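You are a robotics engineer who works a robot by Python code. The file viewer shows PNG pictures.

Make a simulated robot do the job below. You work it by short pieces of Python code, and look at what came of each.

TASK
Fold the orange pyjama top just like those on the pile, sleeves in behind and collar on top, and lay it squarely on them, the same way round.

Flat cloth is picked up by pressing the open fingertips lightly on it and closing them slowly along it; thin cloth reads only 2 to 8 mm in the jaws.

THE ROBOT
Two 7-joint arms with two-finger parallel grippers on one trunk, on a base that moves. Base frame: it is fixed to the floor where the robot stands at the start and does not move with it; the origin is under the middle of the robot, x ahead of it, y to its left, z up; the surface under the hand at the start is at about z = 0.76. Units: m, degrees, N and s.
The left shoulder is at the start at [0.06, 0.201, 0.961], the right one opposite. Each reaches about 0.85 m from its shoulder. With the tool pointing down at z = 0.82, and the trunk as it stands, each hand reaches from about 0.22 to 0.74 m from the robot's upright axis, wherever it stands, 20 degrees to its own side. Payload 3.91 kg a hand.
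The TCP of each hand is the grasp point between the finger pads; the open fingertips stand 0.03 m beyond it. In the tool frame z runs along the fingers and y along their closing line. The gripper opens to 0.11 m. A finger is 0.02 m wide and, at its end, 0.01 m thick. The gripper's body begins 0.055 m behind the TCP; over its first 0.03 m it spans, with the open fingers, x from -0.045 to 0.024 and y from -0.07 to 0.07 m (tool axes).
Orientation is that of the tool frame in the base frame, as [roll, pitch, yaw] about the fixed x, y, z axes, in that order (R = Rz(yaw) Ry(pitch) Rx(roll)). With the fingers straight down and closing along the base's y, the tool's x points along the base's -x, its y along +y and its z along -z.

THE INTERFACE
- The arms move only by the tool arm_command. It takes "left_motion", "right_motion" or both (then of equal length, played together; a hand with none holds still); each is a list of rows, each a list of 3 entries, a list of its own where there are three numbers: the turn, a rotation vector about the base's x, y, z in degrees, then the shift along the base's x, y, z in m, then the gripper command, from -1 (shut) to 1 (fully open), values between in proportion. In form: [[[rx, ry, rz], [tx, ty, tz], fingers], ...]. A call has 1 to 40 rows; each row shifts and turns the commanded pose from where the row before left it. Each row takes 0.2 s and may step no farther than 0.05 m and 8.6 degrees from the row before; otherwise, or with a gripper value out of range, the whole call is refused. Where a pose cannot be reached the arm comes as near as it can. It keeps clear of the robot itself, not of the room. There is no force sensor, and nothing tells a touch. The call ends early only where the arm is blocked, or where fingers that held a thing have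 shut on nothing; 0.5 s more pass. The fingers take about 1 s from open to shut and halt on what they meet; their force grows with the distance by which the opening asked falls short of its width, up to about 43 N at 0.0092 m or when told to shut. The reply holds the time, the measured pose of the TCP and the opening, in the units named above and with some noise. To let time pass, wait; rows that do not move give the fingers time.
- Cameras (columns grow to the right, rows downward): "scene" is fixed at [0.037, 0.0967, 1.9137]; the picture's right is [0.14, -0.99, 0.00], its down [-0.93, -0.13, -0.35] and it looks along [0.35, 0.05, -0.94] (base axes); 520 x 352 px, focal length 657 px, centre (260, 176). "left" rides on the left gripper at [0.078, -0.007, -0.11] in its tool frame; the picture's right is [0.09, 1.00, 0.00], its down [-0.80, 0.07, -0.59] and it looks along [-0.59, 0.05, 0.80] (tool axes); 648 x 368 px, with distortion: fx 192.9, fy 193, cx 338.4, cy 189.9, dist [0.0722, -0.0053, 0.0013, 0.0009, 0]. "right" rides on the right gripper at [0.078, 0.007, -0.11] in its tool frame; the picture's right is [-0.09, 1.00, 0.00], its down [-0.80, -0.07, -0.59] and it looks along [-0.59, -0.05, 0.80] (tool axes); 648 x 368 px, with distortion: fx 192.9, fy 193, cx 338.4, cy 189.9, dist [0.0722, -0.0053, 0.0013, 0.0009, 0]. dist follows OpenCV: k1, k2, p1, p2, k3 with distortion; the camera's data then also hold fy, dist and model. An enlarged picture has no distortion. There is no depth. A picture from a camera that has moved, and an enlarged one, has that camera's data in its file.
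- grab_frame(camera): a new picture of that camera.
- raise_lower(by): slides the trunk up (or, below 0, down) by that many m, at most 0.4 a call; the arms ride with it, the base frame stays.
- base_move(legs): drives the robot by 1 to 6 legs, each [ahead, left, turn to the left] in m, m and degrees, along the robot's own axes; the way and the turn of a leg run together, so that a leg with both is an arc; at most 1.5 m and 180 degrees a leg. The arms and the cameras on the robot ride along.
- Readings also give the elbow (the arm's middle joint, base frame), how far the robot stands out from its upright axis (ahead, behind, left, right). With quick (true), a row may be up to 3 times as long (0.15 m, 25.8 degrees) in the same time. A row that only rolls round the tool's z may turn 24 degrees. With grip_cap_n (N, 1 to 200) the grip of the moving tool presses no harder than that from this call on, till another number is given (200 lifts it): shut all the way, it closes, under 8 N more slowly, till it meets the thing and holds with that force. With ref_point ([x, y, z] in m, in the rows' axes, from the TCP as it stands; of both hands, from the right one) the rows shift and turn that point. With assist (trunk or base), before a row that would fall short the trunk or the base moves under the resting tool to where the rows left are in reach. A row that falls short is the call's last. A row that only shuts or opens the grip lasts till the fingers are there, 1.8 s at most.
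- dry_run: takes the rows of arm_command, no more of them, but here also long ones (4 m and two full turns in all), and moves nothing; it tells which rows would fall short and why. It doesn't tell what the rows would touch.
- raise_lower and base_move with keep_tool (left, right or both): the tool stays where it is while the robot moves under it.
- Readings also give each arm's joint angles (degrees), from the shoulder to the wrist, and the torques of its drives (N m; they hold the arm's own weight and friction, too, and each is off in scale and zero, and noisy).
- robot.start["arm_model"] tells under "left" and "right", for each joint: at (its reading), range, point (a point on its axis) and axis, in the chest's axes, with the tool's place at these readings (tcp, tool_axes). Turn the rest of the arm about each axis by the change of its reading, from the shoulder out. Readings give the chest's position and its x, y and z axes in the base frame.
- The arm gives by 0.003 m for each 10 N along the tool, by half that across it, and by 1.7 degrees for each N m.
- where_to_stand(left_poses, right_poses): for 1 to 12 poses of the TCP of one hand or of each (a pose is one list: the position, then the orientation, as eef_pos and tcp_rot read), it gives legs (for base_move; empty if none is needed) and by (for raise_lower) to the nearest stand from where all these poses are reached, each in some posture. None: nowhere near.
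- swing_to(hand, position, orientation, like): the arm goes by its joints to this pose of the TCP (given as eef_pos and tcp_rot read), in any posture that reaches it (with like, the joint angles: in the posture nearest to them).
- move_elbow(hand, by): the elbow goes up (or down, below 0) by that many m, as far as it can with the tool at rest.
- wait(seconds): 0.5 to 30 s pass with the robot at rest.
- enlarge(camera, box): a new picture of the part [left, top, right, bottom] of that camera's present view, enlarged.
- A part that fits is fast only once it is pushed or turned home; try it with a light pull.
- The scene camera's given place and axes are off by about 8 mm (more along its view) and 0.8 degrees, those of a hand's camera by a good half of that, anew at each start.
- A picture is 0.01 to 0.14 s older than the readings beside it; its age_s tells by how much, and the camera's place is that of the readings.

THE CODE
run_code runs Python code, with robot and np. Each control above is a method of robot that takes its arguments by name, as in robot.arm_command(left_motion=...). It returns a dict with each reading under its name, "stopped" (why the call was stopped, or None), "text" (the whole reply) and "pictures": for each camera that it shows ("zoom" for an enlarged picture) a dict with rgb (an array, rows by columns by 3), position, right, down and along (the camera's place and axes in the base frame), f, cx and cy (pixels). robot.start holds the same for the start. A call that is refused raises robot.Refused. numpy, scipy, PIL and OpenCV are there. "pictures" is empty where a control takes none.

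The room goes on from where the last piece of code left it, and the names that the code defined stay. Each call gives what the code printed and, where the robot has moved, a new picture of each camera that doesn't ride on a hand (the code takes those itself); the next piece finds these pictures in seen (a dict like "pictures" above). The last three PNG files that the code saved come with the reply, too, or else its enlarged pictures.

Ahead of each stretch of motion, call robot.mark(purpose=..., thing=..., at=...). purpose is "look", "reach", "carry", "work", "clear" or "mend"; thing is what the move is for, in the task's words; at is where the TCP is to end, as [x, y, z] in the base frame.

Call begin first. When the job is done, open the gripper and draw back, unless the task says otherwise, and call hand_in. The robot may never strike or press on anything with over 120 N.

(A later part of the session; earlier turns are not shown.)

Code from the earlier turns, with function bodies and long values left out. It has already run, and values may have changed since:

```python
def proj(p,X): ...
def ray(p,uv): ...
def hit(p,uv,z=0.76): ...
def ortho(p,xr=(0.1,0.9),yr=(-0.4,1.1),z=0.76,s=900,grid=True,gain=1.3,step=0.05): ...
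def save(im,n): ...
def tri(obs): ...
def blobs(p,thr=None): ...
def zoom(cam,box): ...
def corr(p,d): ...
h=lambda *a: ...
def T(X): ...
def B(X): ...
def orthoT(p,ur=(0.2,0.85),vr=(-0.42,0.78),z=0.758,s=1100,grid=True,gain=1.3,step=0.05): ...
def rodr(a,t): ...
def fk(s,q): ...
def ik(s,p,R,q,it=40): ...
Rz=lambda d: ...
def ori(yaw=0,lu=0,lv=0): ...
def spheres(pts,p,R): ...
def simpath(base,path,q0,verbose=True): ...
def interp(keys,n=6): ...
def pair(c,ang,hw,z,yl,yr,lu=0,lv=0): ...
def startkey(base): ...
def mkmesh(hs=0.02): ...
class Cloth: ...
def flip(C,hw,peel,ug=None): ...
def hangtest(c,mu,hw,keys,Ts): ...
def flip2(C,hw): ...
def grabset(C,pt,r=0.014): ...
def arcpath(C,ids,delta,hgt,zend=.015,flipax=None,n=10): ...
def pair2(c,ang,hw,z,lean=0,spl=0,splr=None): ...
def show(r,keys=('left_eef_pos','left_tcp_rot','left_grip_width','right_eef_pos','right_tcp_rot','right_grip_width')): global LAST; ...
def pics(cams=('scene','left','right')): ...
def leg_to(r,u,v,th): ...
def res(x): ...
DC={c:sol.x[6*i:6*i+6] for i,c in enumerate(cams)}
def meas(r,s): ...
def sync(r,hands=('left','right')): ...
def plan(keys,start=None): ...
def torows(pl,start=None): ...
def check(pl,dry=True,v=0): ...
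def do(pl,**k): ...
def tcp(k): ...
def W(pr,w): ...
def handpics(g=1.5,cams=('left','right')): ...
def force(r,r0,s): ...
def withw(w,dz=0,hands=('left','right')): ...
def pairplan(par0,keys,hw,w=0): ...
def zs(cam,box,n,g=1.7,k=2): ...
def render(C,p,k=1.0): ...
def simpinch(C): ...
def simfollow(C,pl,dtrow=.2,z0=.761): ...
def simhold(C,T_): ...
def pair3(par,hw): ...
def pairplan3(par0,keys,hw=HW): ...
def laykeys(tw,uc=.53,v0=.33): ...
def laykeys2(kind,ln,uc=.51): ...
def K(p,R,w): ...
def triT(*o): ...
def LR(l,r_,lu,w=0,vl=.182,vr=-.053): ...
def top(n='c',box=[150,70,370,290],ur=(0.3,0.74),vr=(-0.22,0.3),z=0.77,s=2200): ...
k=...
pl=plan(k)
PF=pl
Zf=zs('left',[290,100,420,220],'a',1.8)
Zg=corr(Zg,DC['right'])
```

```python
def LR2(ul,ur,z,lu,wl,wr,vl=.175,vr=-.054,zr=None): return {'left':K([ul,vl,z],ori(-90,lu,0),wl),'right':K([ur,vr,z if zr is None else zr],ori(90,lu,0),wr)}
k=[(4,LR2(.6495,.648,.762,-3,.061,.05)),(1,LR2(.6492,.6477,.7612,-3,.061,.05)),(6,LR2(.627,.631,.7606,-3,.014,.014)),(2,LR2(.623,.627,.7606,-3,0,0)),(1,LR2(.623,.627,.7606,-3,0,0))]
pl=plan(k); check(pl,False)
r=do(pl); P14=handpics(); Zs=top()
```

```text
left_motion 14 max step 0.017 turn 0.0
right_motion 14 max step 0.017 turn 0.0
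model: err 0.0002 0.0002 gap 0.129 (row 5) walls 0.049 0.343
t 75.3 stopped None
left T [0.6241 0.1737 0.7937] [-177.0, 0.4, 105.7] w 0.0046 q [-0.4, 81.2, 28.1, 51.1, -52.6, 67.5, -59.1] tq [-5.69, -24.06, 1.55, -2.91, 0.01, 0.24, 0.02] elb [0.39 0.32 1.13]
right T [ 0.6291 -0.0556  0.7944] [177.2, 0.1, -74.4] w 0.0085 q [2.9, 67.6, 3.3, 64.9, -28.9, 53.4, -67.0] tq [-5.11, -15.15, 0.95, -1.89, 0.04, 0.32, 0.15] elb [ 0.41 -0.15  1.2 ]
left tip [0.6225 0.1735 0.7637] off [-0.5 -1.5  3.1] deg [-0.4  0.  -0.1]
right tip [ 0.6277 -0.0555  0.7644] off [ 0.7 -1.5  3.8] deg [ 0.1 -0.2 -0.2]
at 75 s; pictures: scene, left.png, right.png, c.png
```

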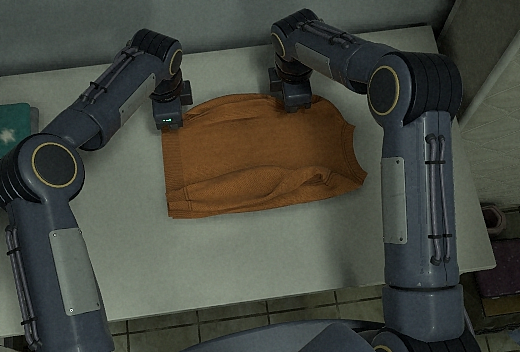

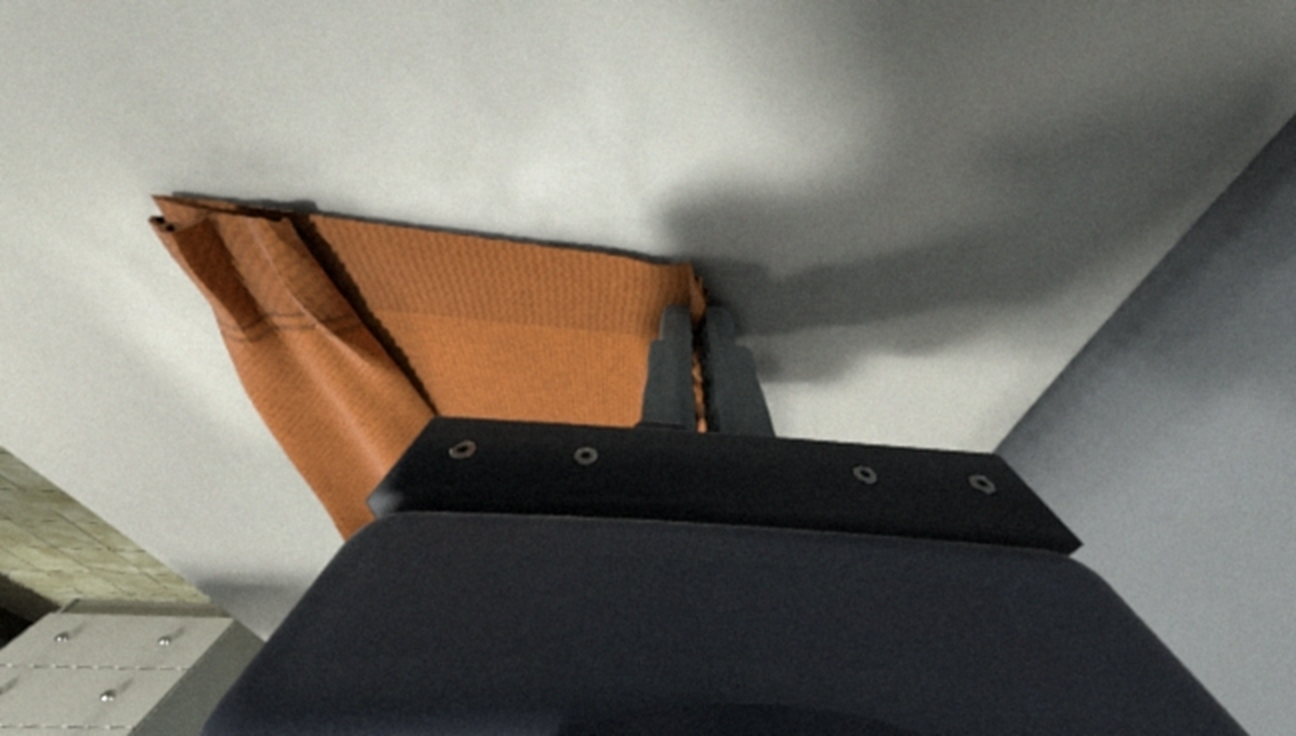

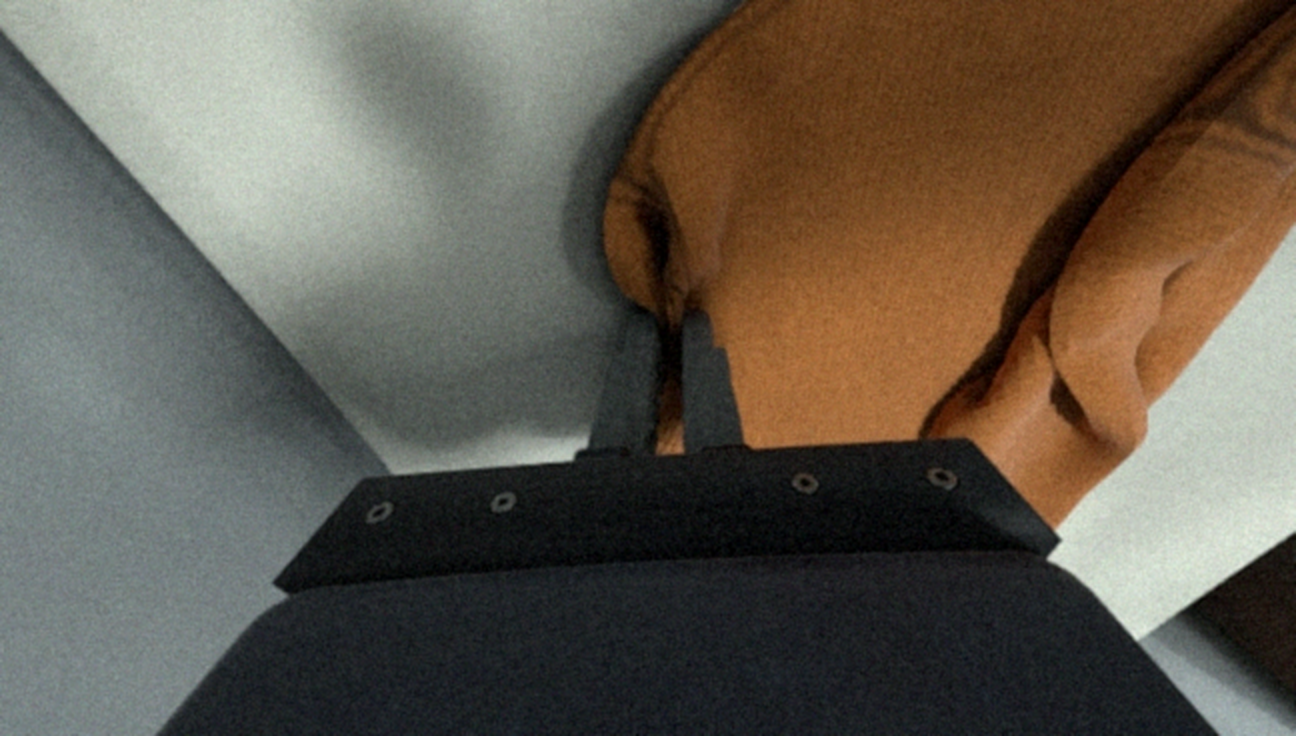

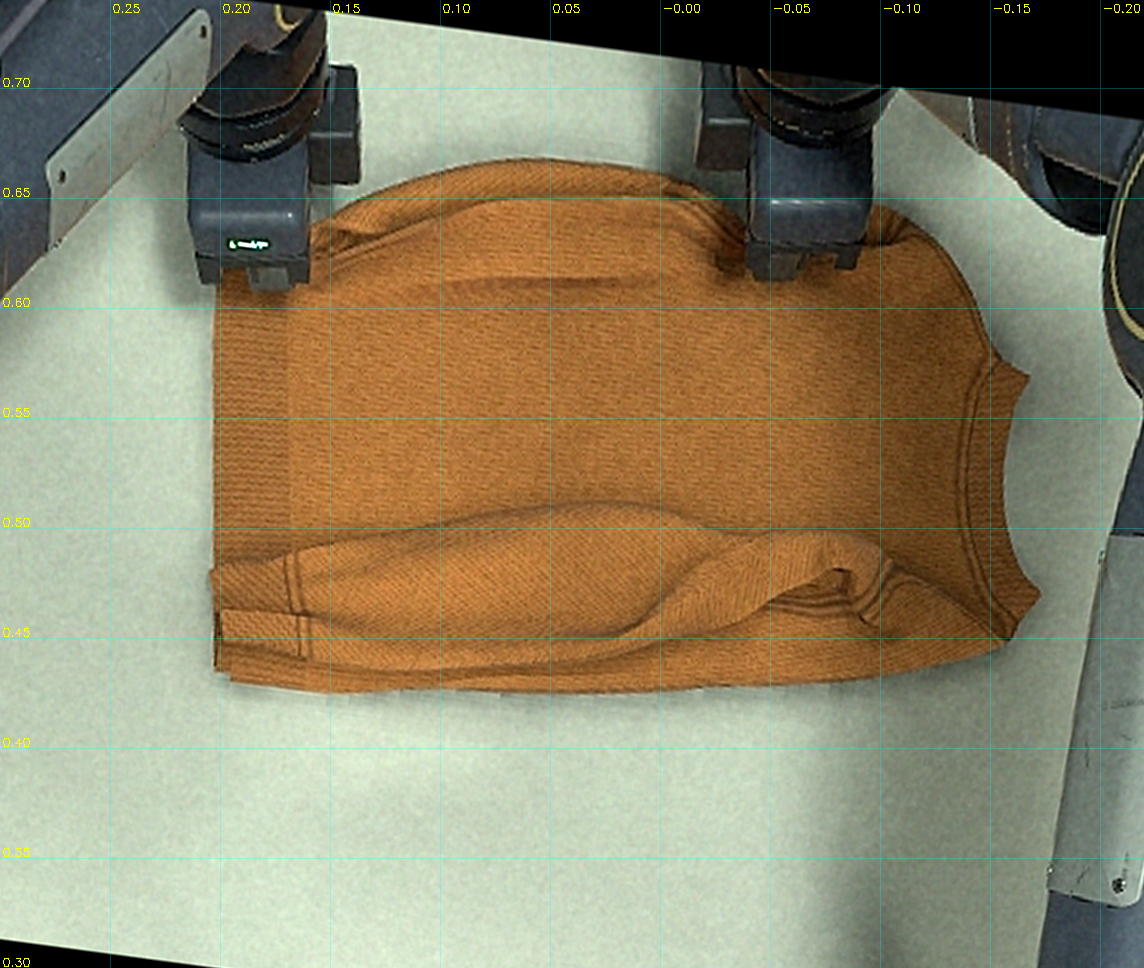

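```python
def LR3(l,r_,lu,w=0,vl=.178,vr=-.057,lr=None): return {'left':K([l[0],vl,l[1]],ori(-90,lu,0),w),'right':K([r_[0],vr,r_[1]],ori(90,lu if lr is None else lr,0),w)}
k=[(3,LR3((.611,.787),(.614,.79),2,0,.176,-.055)),(4,LR3((.572,.815),(.568,.822),20)),(3,LR3((.557,.803),(.552,.807),34)),(3,LR3((.566,.784),(.562,.788),39))]
pl=plan(k); check(pl,True,2); PF=pl
```

```text
left_motion 13 max step 0.016 turn 4.7
right_motion 13 max step 0.019 turn 4.7
0 err 0.000 0.000 gap 0.130 wall 0.077 0.334 [  0  79  28  54 -53  65 -57] [  2  66   3  67 -29  51 -66] [0.39 0.33 1.14] [ 0.41 -0.15  1.21]
2 err 0.000 0.000 gap 0.131 wall 0.094 0.321 [  1  74  27  63 -55  61 -53] [  1  61   2  75 -31  46 -63] [0.38 0.34 1.17] [ 0.4  -0.16  1.23]
4 err 0.000 0.000 gap 0.134 wall 0.135 0.308 [  0  65  23  80 -63  47 -40] [ -4  53  -4  91 -37  31 -53] [0.36 0.35 1.21] [ 0.37 -0.15  1.28]
6 err 0.000 0.000 gap 0.135 wall 0.174 0.318 [ -4  59  16  94 -76  35 -21] [-16  49 -19 105 -45  13 -39] [0.34 0.34 1.25] [ 0.34 -0.11  1.31]
8 err 0.000 0.000 gap 0.132 wall 0.206 0.348 [ -11   57    5  104 -106   27   14] [-38  61 -46 114 -43 -14 -26] [0.34 0.31 1.27] [0.32 0.01 1.3 ]
10 err 0.000 0.000 gap 0.118 wall 0.216 0.338 [  -8   60    8  108 -128   34   33] [-45  72 -54 118 -30 -28 -28] [0.35 0.32 1.25] [0.31 0.07 1.26]
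12 err 0.000 0.000 gap 0.105 wall 0.208 0.332 [  -5   64   10  107 -137   39   39] [-45  79 -55 117 -24 -33 -29] [0.36 0.33 1.23] [0.31 0.09 1.22]
model: err 0.0001 0.0001 gap 0.105 (row 12) walls 0.077 0.308
every row is in reach
at 75 s; pictures: scene
```

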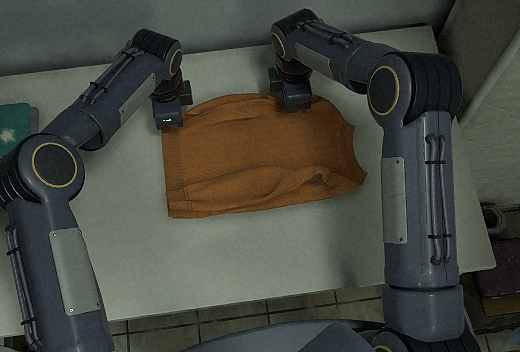

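```python
def LR3(l,r_,lu,lv,w=0,vl=.178,vr=-.057): return {'left':K([l[0],vl,l[1]],ori(-90,lu,0),w),'right':K([r_[0],vr,r_[1]],ori(90,lu,lv),w)}
k=[(3,LR3((.611,.787),(.614,.79),2,-3,0,.176,-.055)),(4,LR3((.572,.815),(.568,.822),18,-13)),(3,LR3((.557,.803),(.552,.807),31,-16)),(3,LR3((.566,.784),(.562,.789),36,-16))]
pl=plan(k); check(pl,True,2); PF=pl
```

```text
left_motion 13 max step 0.016 turn 4.3
right_motion 13 max step 0.018 turn 4.7
0 err 0.000 0.000 gap 0.126 wall 0.077 0.334 [  0  79  28  54 -53  65 -57] [  2  66   2  67 -30  52 -65] [0.39 0.33 1.14] [ 0.41 -0.15  1.21]
2 err 0.000 0.000 gap 0.119 wall 0.094 0.321 [  1  74  27  63 -55  61 -53] [ -2  62   0  75 -32  47 -61] [0.38 0.34 1.17] [ 0.4  -0.14  1.24]
4 err 0.000 0.000 gap 0.101 wall 0.133 0.308 [  0  66  24  79 -62  49 -41] [-11  56  -9  89 -40  36 -47] [0.36 0.35 1.21] [ 0.37 -0.11  1.28]
6 err 0.000 0.000 gap 0.083 wall 0.169 0.313 [ -3  59  18  92 -73  37 -25] [-25  55 -22 100 -50  26 -29] [0.35 0.35 1.25] [ 0.34 -0.06  1.31]
8 err 0.000 0.000 gap 0.076 wall 0.200 0.344 [-10  57   7 102 -96  27   4] [-43  64 -42 109 -59   7  -6] [0.34 0.32 1.27] [0.31 0.04 1.29]
10 err 0.000 0.000 gap 0.057 wall 0.215 0.344 [  -9   59    7  106 -120   30   27] [-56  82 -58 112 -54 -10   5] [0.35 0.32 1.26] [0.26 0.13 1.22]
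12 err 0.000 0.000 gap 0.029 wall 0.208 0.337 [  -7   63    9  105 -130   35   34] [-58  91 -62 111 -46 -16   6] [0.36 0.32 1.24] [0.25 0.16 1.18]
model: err 0.0001 0.0002 gap 0.029 (row 12) walls 0.077 0.308
every row is in reach
at 75 s; pictures: scene
```

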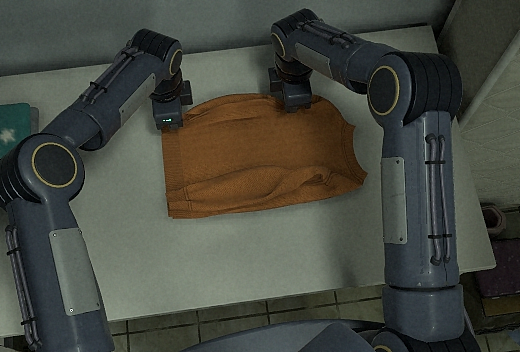

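```python
for lv in (8,15):
    k=[(3,LR3((.611,.787),(.614,.79),2,lv*.3,0,.176,-.055)),(4,LR3((.572,.815),(.568,.822),18,lv)),(3,LR3((.557,.803),(.552,.807),31,lv)),(3,LR3((.566,.784),(.562,.789),36,lv))]
    pl=plan(k); check(pl,False,3)
```

```text
left_motion 13 max step 0.016 turn 4.3
right_motion 13 max step 0.018 turn 4.3
0 err 0.000 0.000 gap 0.133 wall 0.077 0.334 [  0  79  28  54 -53  65 -57] [  3  66   3  68 -29  51 -66] [0.39 0.33 1.14] [ 0.41 -0.16  1.21]
3 err 0.000 0.000 gap 0.148 wall 0.112 0.313 [  1  70  25  71 -58  55 -47] [  3  56   2  83 -31  38 -63] [0.37 0.35 1.19] [ 0.39 -0.17  1.25]
6 err 0.000 0.000 gap 0.158 wall 0.169 0.313 [ -3  59  18  92 -73  37 -25] [ -2  46  -6 104 -38  14 -53] [0.35 0.35 1.25] [ 0.35 -0.17  1.3 ]
9 err 0.000 0.000 gap 0.157 wall 0.212 0.348 [ -11   58    6  105 -114   28   22] [-26  55 -36 116 -33 -20 -45] [0.34 0.31 1.27] [ 0.34 -0.05  1.3 ]
12 err 0.000 0.000 gap 0.156 wall 0.208 0.337 [  -7   63    9  105 -130   35   34] [-28  63 -40 116 -25 -31 -47] [0.36 0.32 1.24] [ 0.36 -0.02  1.27]
model: err 0.0001 0.0002 gap 0.133 (row 0) walls 0.077 0.308
left_motion 13 max step 0.016 turn 4.3
right_motion 13 max step 0.018 turn 4.8
0 err 0.000 0.000 gap 0.136 wall 0.077 0.334 [  0  79  28  54 -53  65 -57] [  3  66   4  68 -29  51 -67] [0.39 0.33 1.14] [ 0.41 -0.16  1.2 ]
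3 err 0.000 0.000 gap 0.154 wall 0.112 0.313 [  1  70  25  71 -58  55 -47] [  6  56   5  83 -29  37 -66] [0.37 0.35 1.19] [ 0.38 -0.19  1.25]
6 err 0.000 0.000 gap 0.171 wall 0.169 0.313 [ -3  59  18  92 -73  37 -25] [  9  45   4 104 -32  13 -64] [0.35 0.35 1.25] [ 0.35 -0.22  1.29]
9 err 0.000 0.000 gap 0.169 wall 0.212 0.348 [ -11   58    6  105 -114   28   22] [ -8  49 -19 116 -30 -19 -60] [0.34 0.31 1.27] [ 0.35 -0.14  1.3 ]
12 err 0.000 0.000 gap 0.168 wall 0.208 0.337 [  -7   63    9  105 -130   35   34] [ -9  55 -23 116 -25 -29 -63] [0.36 0.32 1.24] [ 0.37 -0.12  1.28]
model: err 0.0001 0.0002 gap 0.136 (row 0) walls 0.077 0.308
at 75 s; pictures: none, as the robot has not moved
```

```python
lv=13
k=[(3,LR3((.611,.787),(.614,.79),2,lv*.3,0,.176,-.055)),(4,LR3((.572,.815),(.568,.822),18,lv)),(3,LR3((.557,.803),(.552,.807),31,lv)),(3,LR3((.566,.784),(.562,.789),36,lv))]
PF=plan(k); check(PF,True)
robot.mark(purpose='work',thing='orange pyjama top, fold the far side and sleeve in',at=tcp(PF['left'][-1]))
r=do(PF); P15=handpics(); Zs=top()
```

```text
left_motion 13 max step 0.016 turn 4.3
right_motion 13 max step 0.018 turn 4.6
model: err 0.0001 0.0002 gap 0.135 (row 0) walls 0.077 0.308
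every row is in reach
t 78.3 stopped None
left T [0.5466 0.1769 0.809 ] [144.2, 0.2, 105.7] w 0.0043 q [-5.4, 62.5, 10.7, 105.9, -129.9, 35.7, 32.4] tq [-5.16, -23.17, 2.11, -3.29, -0.6, 0.48, -0.04] elb [0.35 0.33 1.24]
right T [ 0.5432 -0.0652  0.8128] [-143.7, 11.8, -70.2] w 0.0081 q [-14.2, 56.1, -27.3, 116.8, -23.9, -29.7, -60.9] tq [-4.14, -13.37, -0.97, -1.56, 0.23, -0.69, 0.04] elb [ 0.37 -0.1   1.28]
left tip [0.5642 0.1767 0.7847] off [-1.8 -1.3  0.7] deg [-0.2  0.2 -0.1]
right tip [ 0.5606 -0.059   0.7891] off [-1.4 -2.   0.1] deg [-0.4  0.2  0. ]
at 79 s; pictures: scene, left.png, right.png, c.png
```

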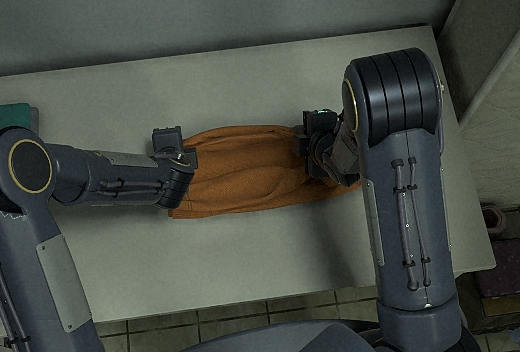

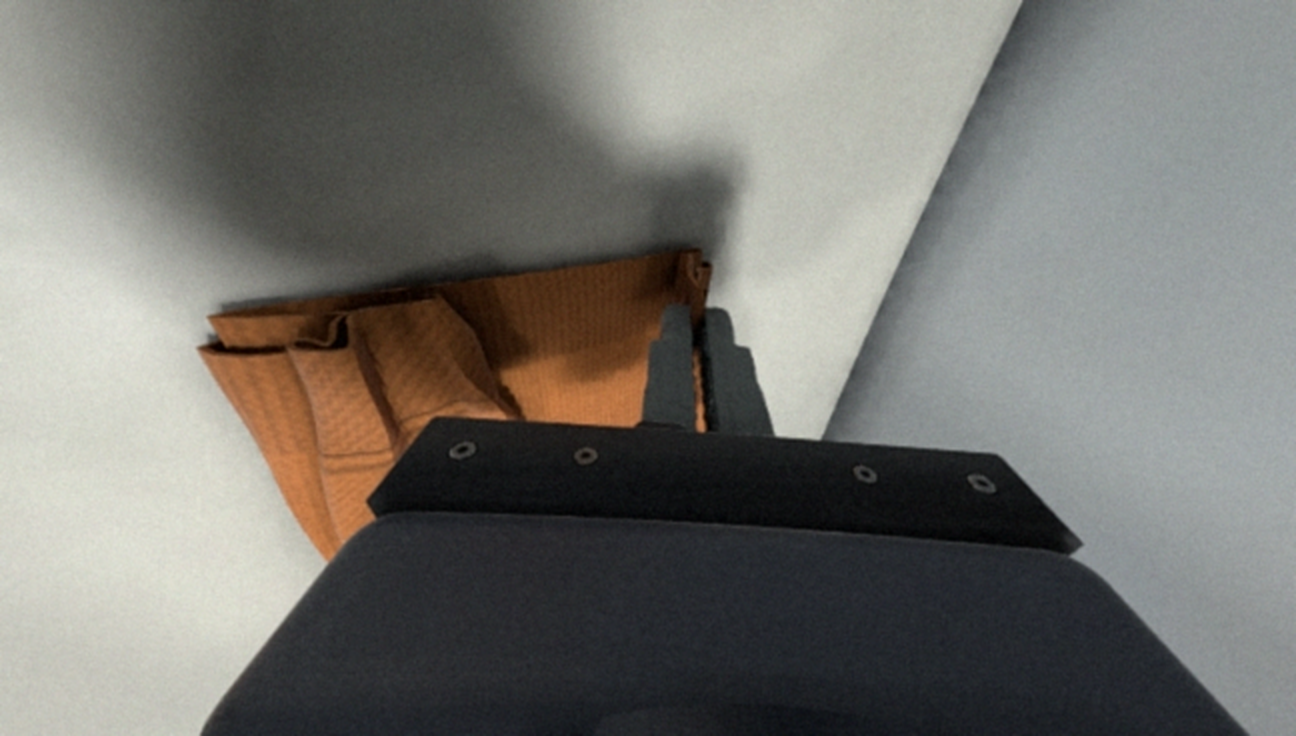

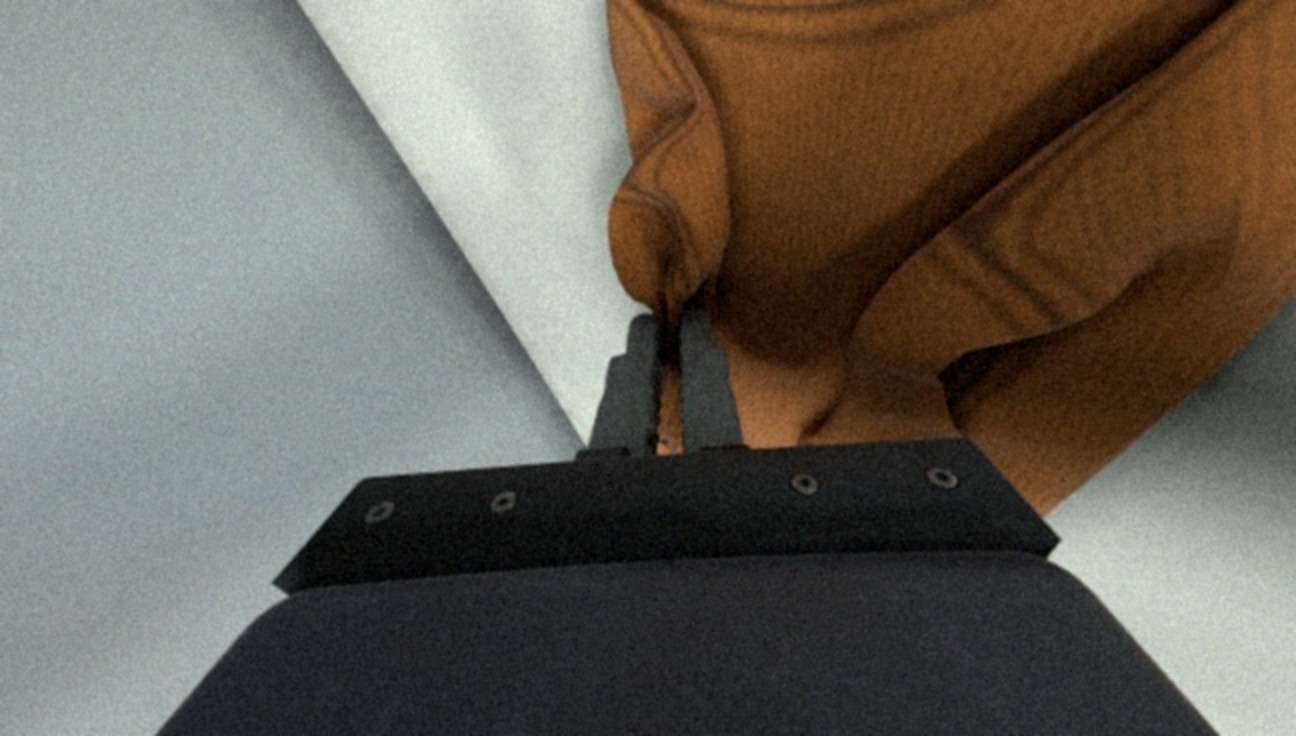

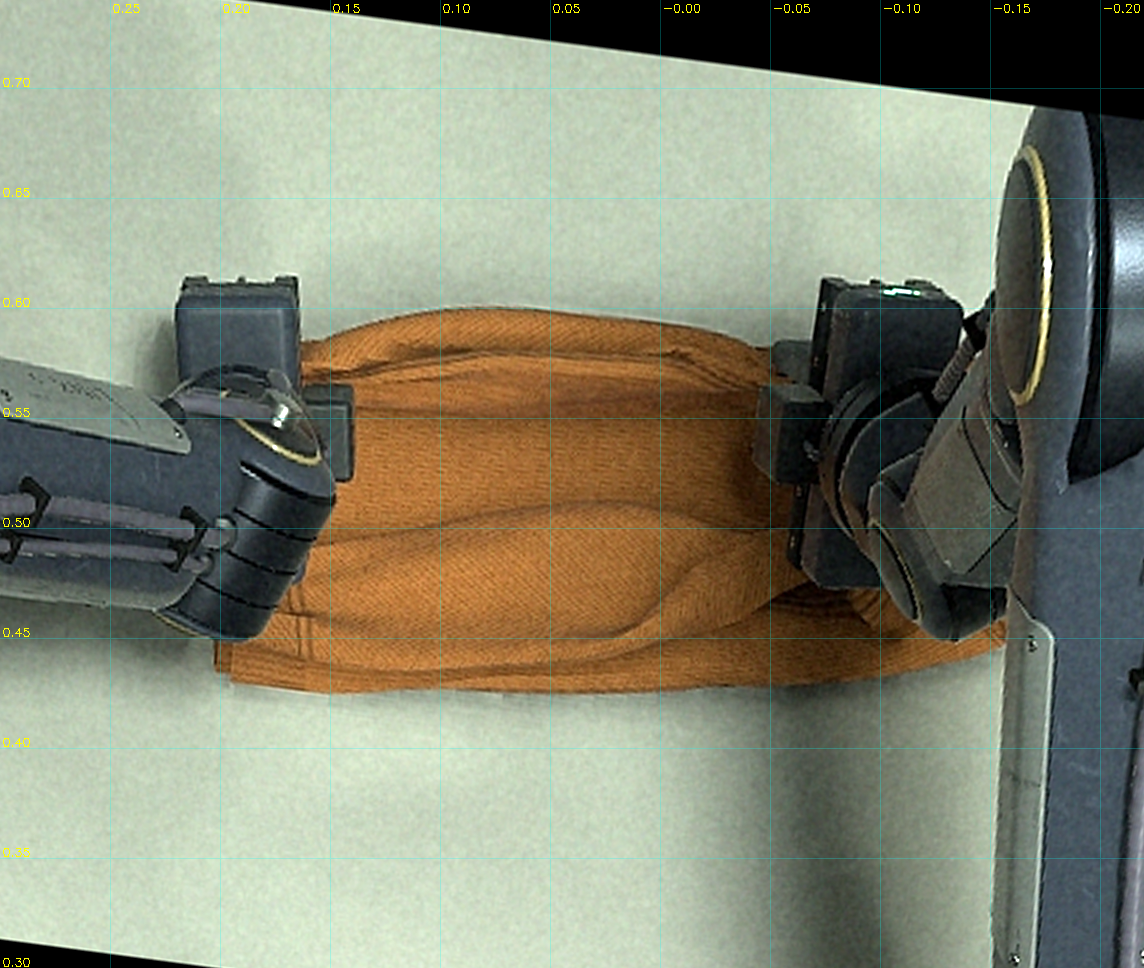

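```python
Za=zs('scene',[185,110,315,190],'a',2.0); Zf=zs('left',[290,100,400,220],'b',2.2); Zg=zs('right',[280,0,420,230],'c',2.6)
print(T(hit(P15['left'],[h(700,250),h(208,315)],.764)).round(3))
```

```text
[[0.583 0.2   0.764]
 [0.438 0.2   0.764]]
at 79 s; pictures: a.png, b.png, c.png
```

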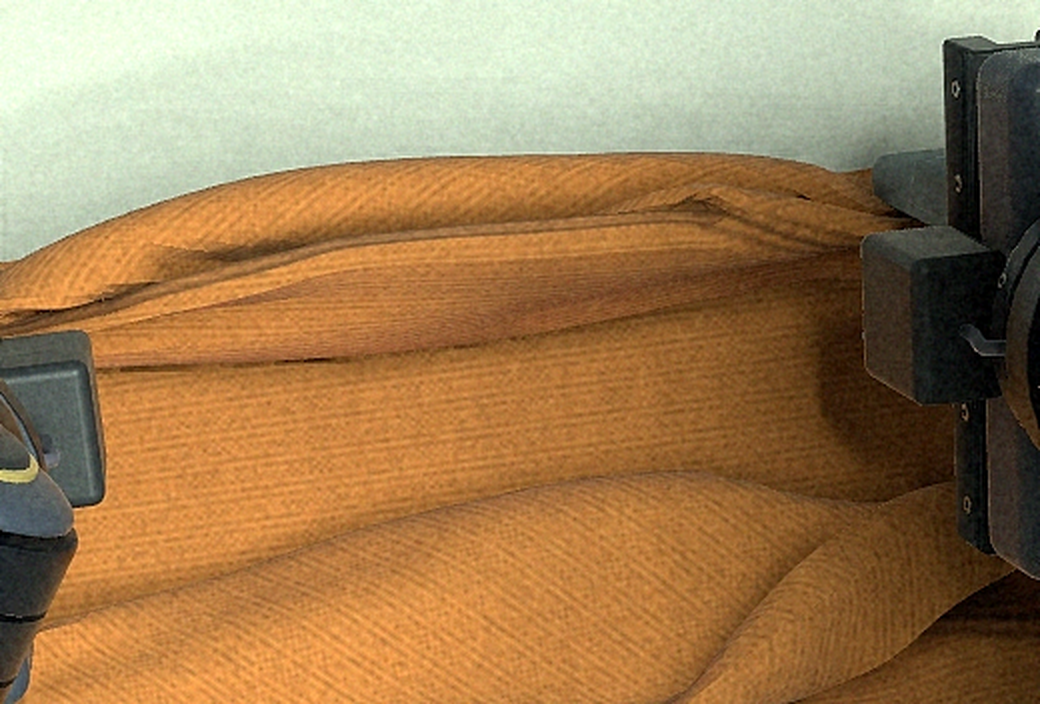

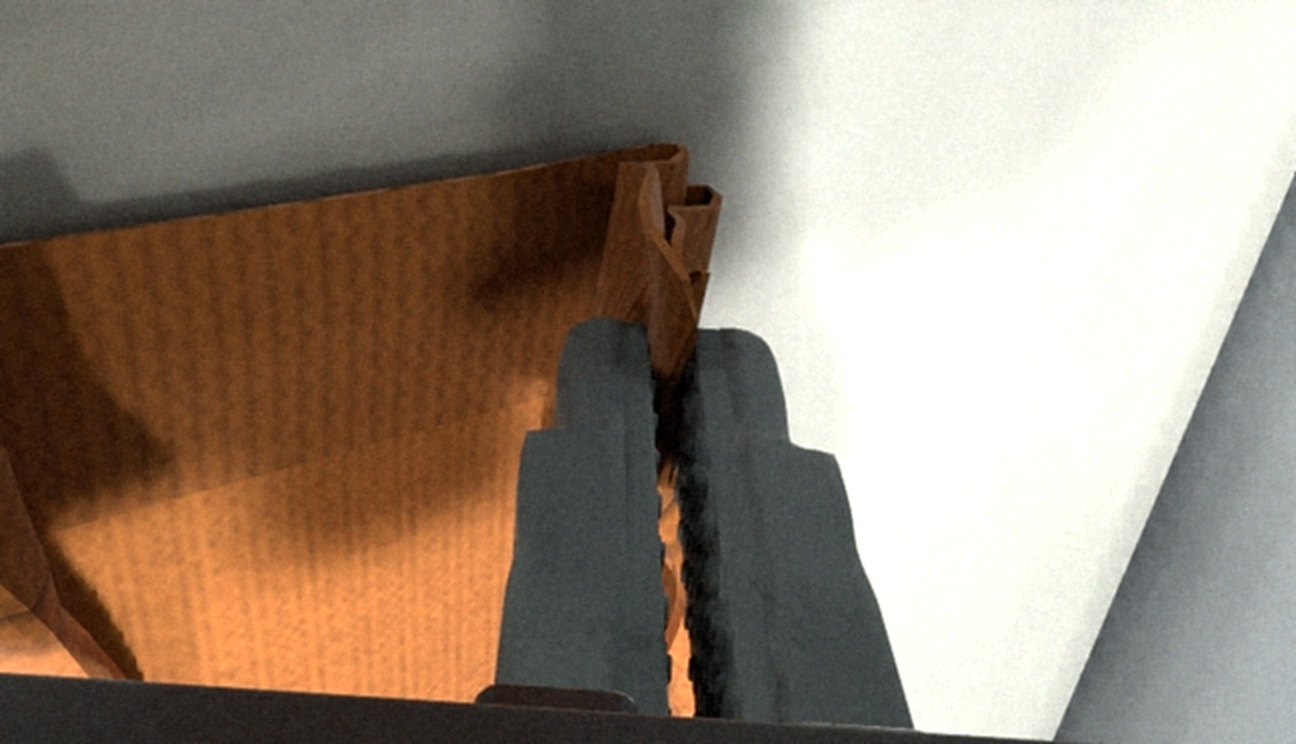

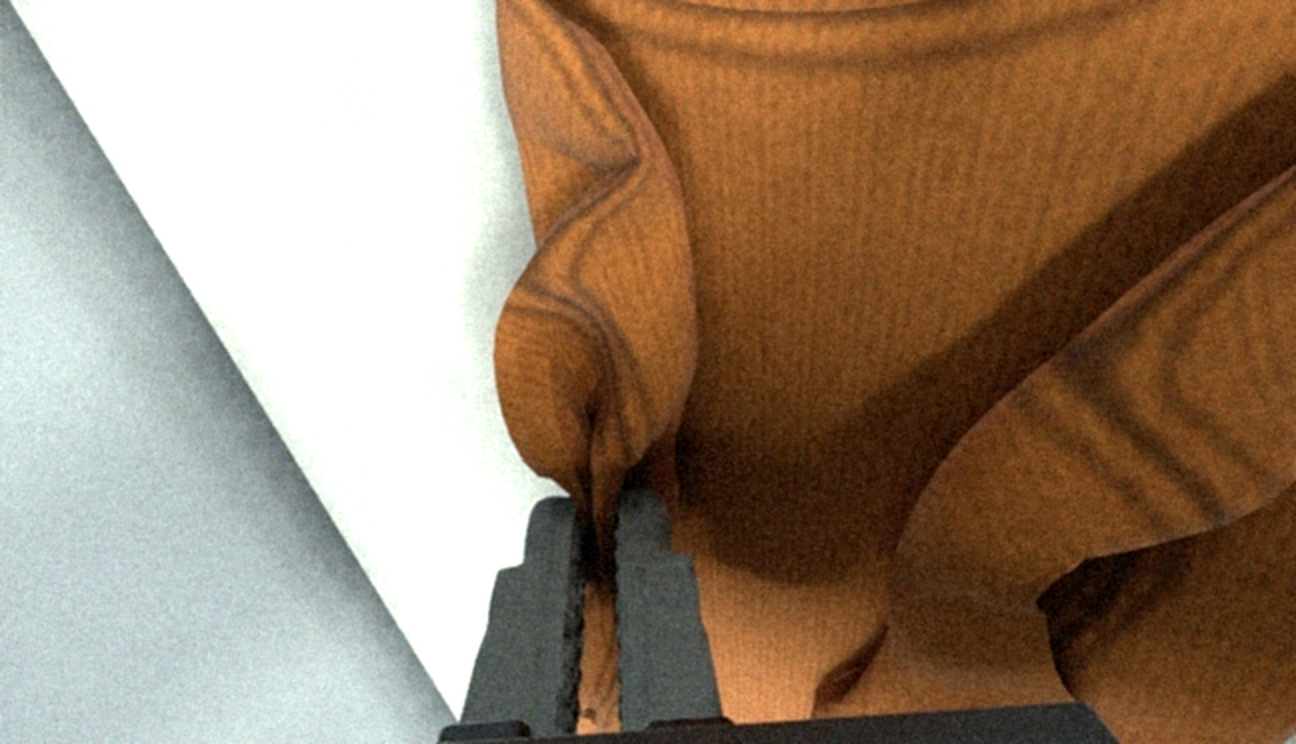

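```python
print(T(hit(Zg,[h(537,245),h(515,130),h(497,10)],.770)).round(3))
print(T(hit(Zg,[h(495,350),h(695,330),h(637,158)],.79)).round(3))
save(orthoT(P15['right'],(0.4,0.66),(-0.2,0.04),z=0.77,s=3000,gain=2.6,step=0.02),'c.png')
for z in (.775,.785,.795): print(z,T(hit(Za,[h(450,156),h(450,232),h(450,352),h(705,188)],z)).round(3).tolist())
```

```text
[[ 0.578 -0.113  0.77 ]
 [ 0.577 -0.133  0.77 ]
 [ 0.575 -0.149  0.77 ]]
[[ 0.577 -0.101  0.79 ]
 [ 0.53  -0.112  0.79 ]
 [ 0.538 -0.135  0.79 ]]
0.775 [[0.596, 0.049, 0.775], [0.577, 0.051, 0.775], [0.546, 0.055, 0.775], [0.58, -0.01, 0.775]]
0.785 [[0.592, 0.049, 0.785], [0.572, 0.051, 0.785], [0.542, 0.055, 0.785], [0.575, -0.01, 0.785]]
0.795 [[0.587, 0.049, 0.795], [0.568, 0.052, 0.795], [0.537, 0.055, 0.795], [0.571, -0.009, 0.795]]
at 79 s; pictures: c.png
```

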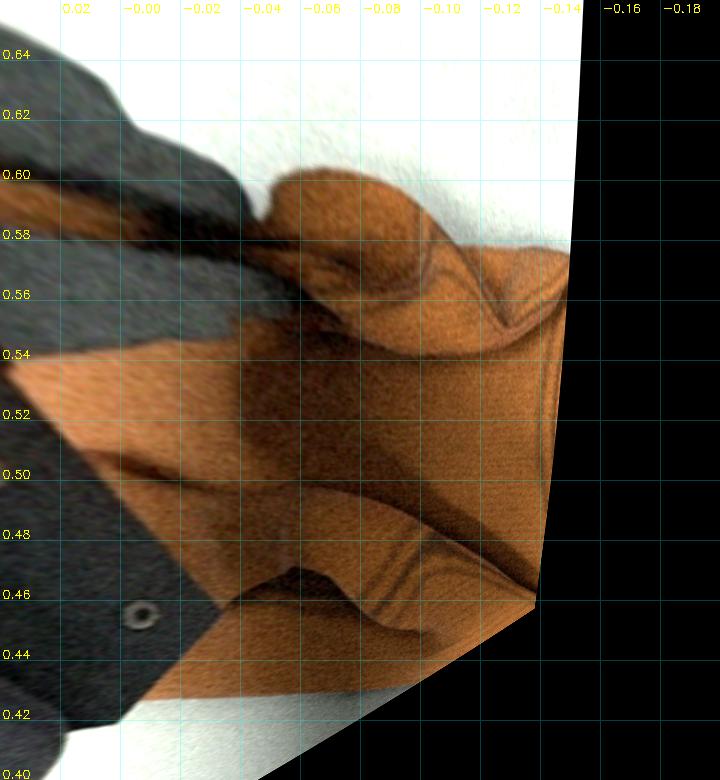

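```python
k=[(4,LR3((.579,.777),(.583,.779),38,13,0,.179,-.058))]
r=do(plan(k)); P16=handpics(cams=('right',)); Zs=top(); Za=zs('scene',[185,105,315,190],'a',2.0)
```

```text
t 79.8 stopped None
left T [0.559  0.1785 0.801 ] [142.2, 0.1, 105.5] w 0.0042 q [-4.0, 64.7, 11.1, 103.9, -134.0, 36.9, 34.1] tq [-4.79, -22.95, 1.85, -3.56, -0.57, 0.59, -0.03] elb [0.36 0.34 1.23]
right T [ 0.5631 -0.0656  0.8027] [-141.7, 11.9, -70.1] w 0.0081 q [-12.9, 59.1, -27.1, 112.9, -23.2, -31.1, -60.8] tq [-4.7, -13.09, -1.43, -1.75, 0.31, -0.58, 0.04] elb [ 0.38 -0.1   1.27]
left tip [0.5774 0.1784 0.7773] off [-1.6 -0.6  0.3] deg [-0.1  0.2 -0.3]
right tip [ 0.5813 -0.0594  0.7797] off [-1.7 -1.4  0.7] deg [-0.2  0.3 -0.1]
at 80 s; pictures: scene, right.png, c.png, a.png
```

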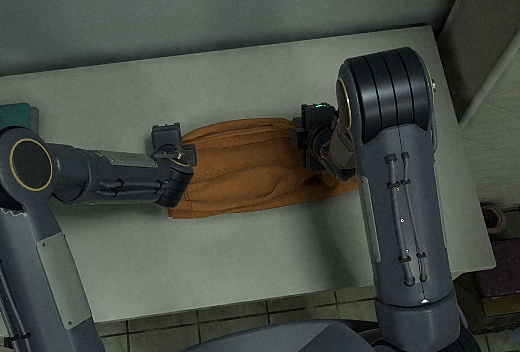

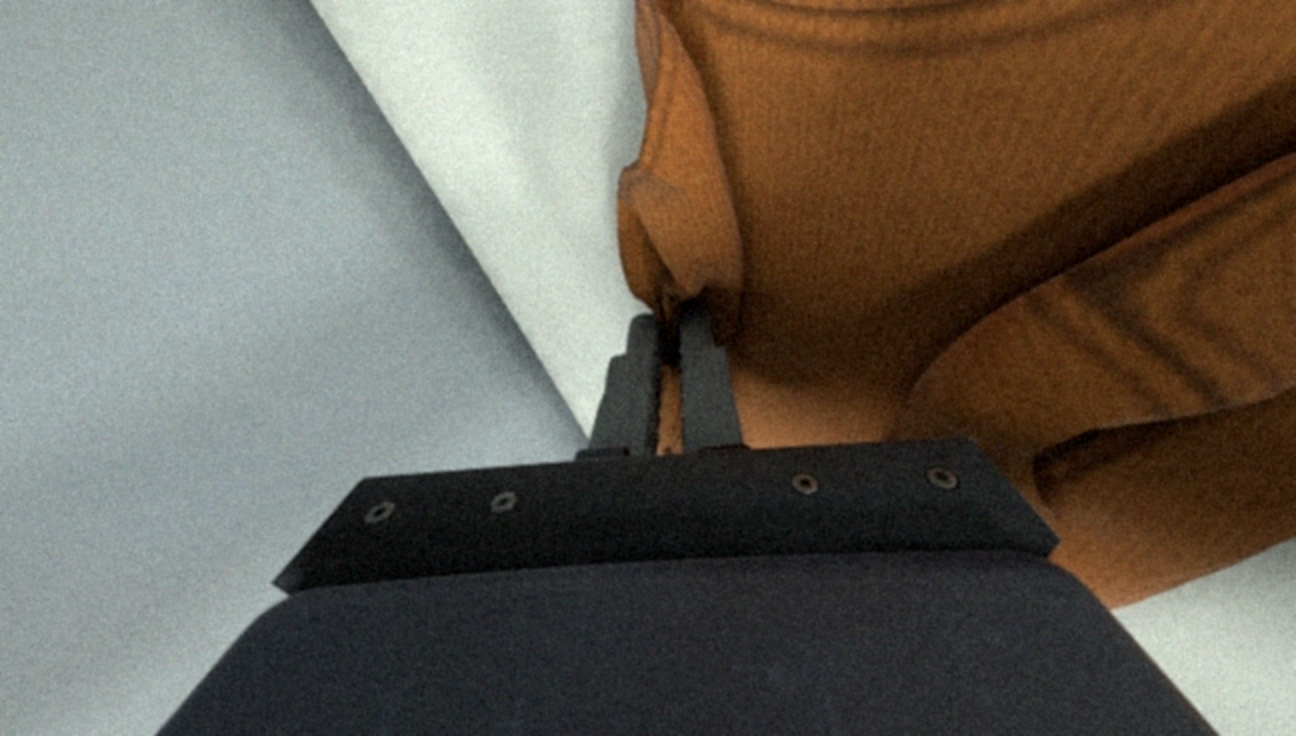

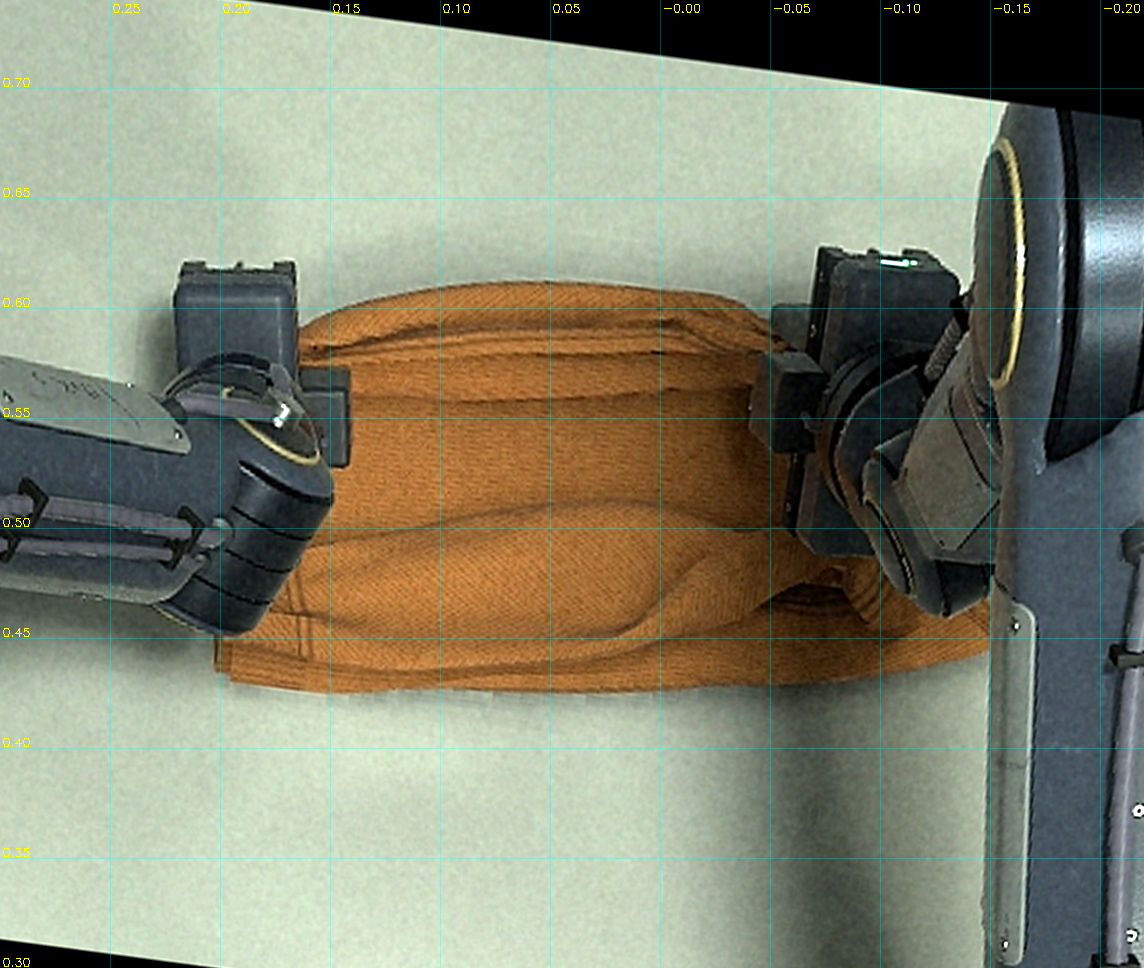

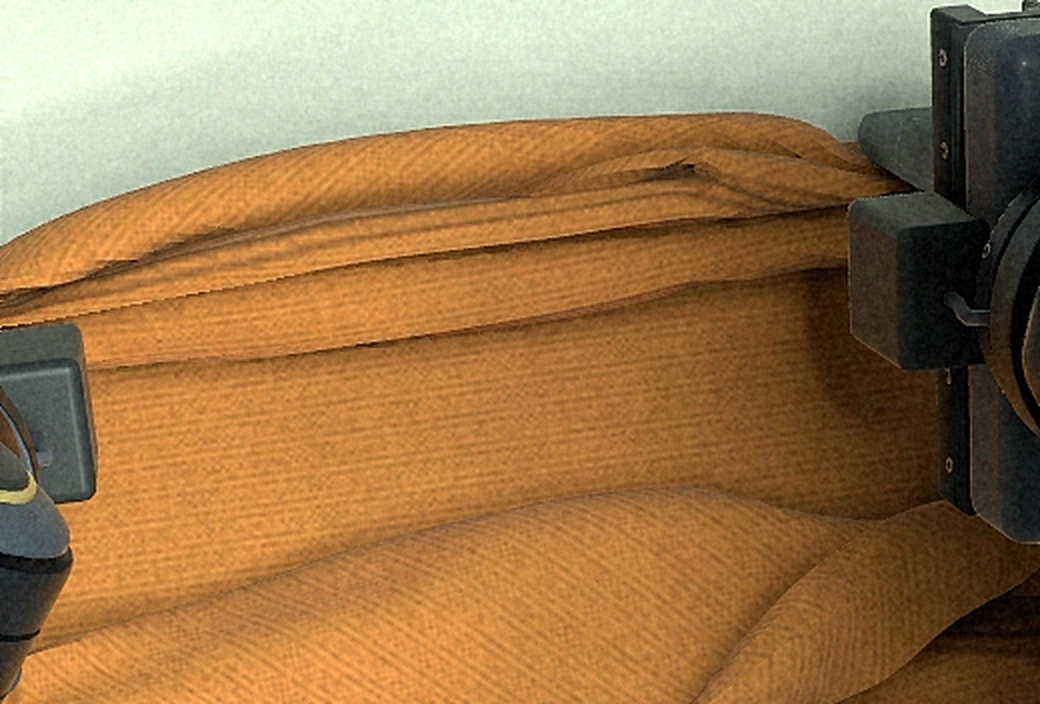

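```python
def RR(u,v,z,lu,lv,w,yaw=90): return {'right':K([u,v,z],ori(yaw,lu,lv),w)}
k=[(3,RR(.578,-.058,.784,38,13,.026)),(3,RR(.552,-.064,.815,34,13,.032)),(6,RR(.59,-.01,.83,8,14,.045)),(3,RR(.60,.015,.815,0,14,.045))]
pl=plan(k); check(pl,True,3); PF=pl
```

```text
right_motion 15 max step 0.018 turn 4.3
0 err 0.000 0.000 gap 0.166 wall 0.192 0.328 [  -4   65   11  104 -134   37   34] [-13  60 -27 112 -23 -31 -61] [0.36 0.33 1.23] [ 0.38 -0.1   1.27]
3 err 0.000 0.000 gap 0.168 wall 0.197 0.328 [  -4   65   11  104 -134   37   34] [-13  56 -27 115 -24 -29 -60] [0.36 0.33 1.23] [ 0.37 -0.1   1.28]
6 err 0.000 0.000 gap 0.173 wall 0.197 0.328 [  -4   65   11  104 -134   37   34] [-10  47 -21 116 -33 -15 -56] [0.36 0.33 1.23] [ 0.34 -0.14  1.31]
9 err 0.000 0.000 gap 0.148 wall 0.162 0.328 [  -4   65   11  104 -134   37   34] [  6  47   6 101 -38  17 -55] [0.36 0.33 1.23] [ 0.35 -0.21  1.29]
12 err 0.000 0.000 gap 0.120 wall 0.121 0.328 [  -4   65   11  104 -134   37   34] [  9  55  15  85 -31  39 -62] [0.36 0.33 1.23] [ 0.38 -0.2   1.25]
model: err 0.0000 0.0002 gap 0.104 (row 14) walls 0.104 0.328
every row is in reach
at 80 s; pictures: scene
```

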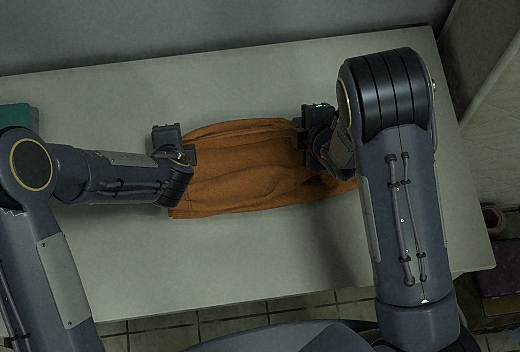

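```python
k=[(3,RR(.578,-.058,.784,38,13,.026)),(3,RR(.552,-.064,.815,34,13,.032)),(6,RR(.60,-.02,.83,6,14,.045)),(3,RR(.618,.005,.82,-3,14,.05))]
PF=plan(k)
robot.mark(purpose='mend',thing='orange pyjama top, middle of the far sleeve',at=tcp(PF['right'][-1]))
r=do(PF); P17=handpics(cams=('right',)); Zs=top(); Zg=zs('right',[260,0,430,230],'a',2.4)
```

```text
t 83.3 stopped None
left T [0.5589 0.1785 0.8014] [142.2, 0.1, 105.6] w 0.0042 q [-4.1, 64.6, 11.1, 104.0, -134.0, 37.0, 34.1] tq [-5.52, -23.56, 2.16, -3.18, -0.66, 0.49, -0.03] elb [0.36 0.34 1.23]
right T [ 0.6178 -0.0045  0.8489] [176.9, 14.0, -74.5] w 0.0499 q [9.0, 62.1, 17.9, 69.8, -27.0, 54.2, -67.6] tq [-5.35, -18.13, 3.79, -3.79, 0.3, -0.07, 0.02] elb [ 0.4  -0.19  1.22]
right tip [0.6162 0.0028 0.8198] off [-1.8 -2.2 -0.2] deg [0.  0.  0.1]
at 83 s; pictures: scene, right.png, c.png, a.png
```

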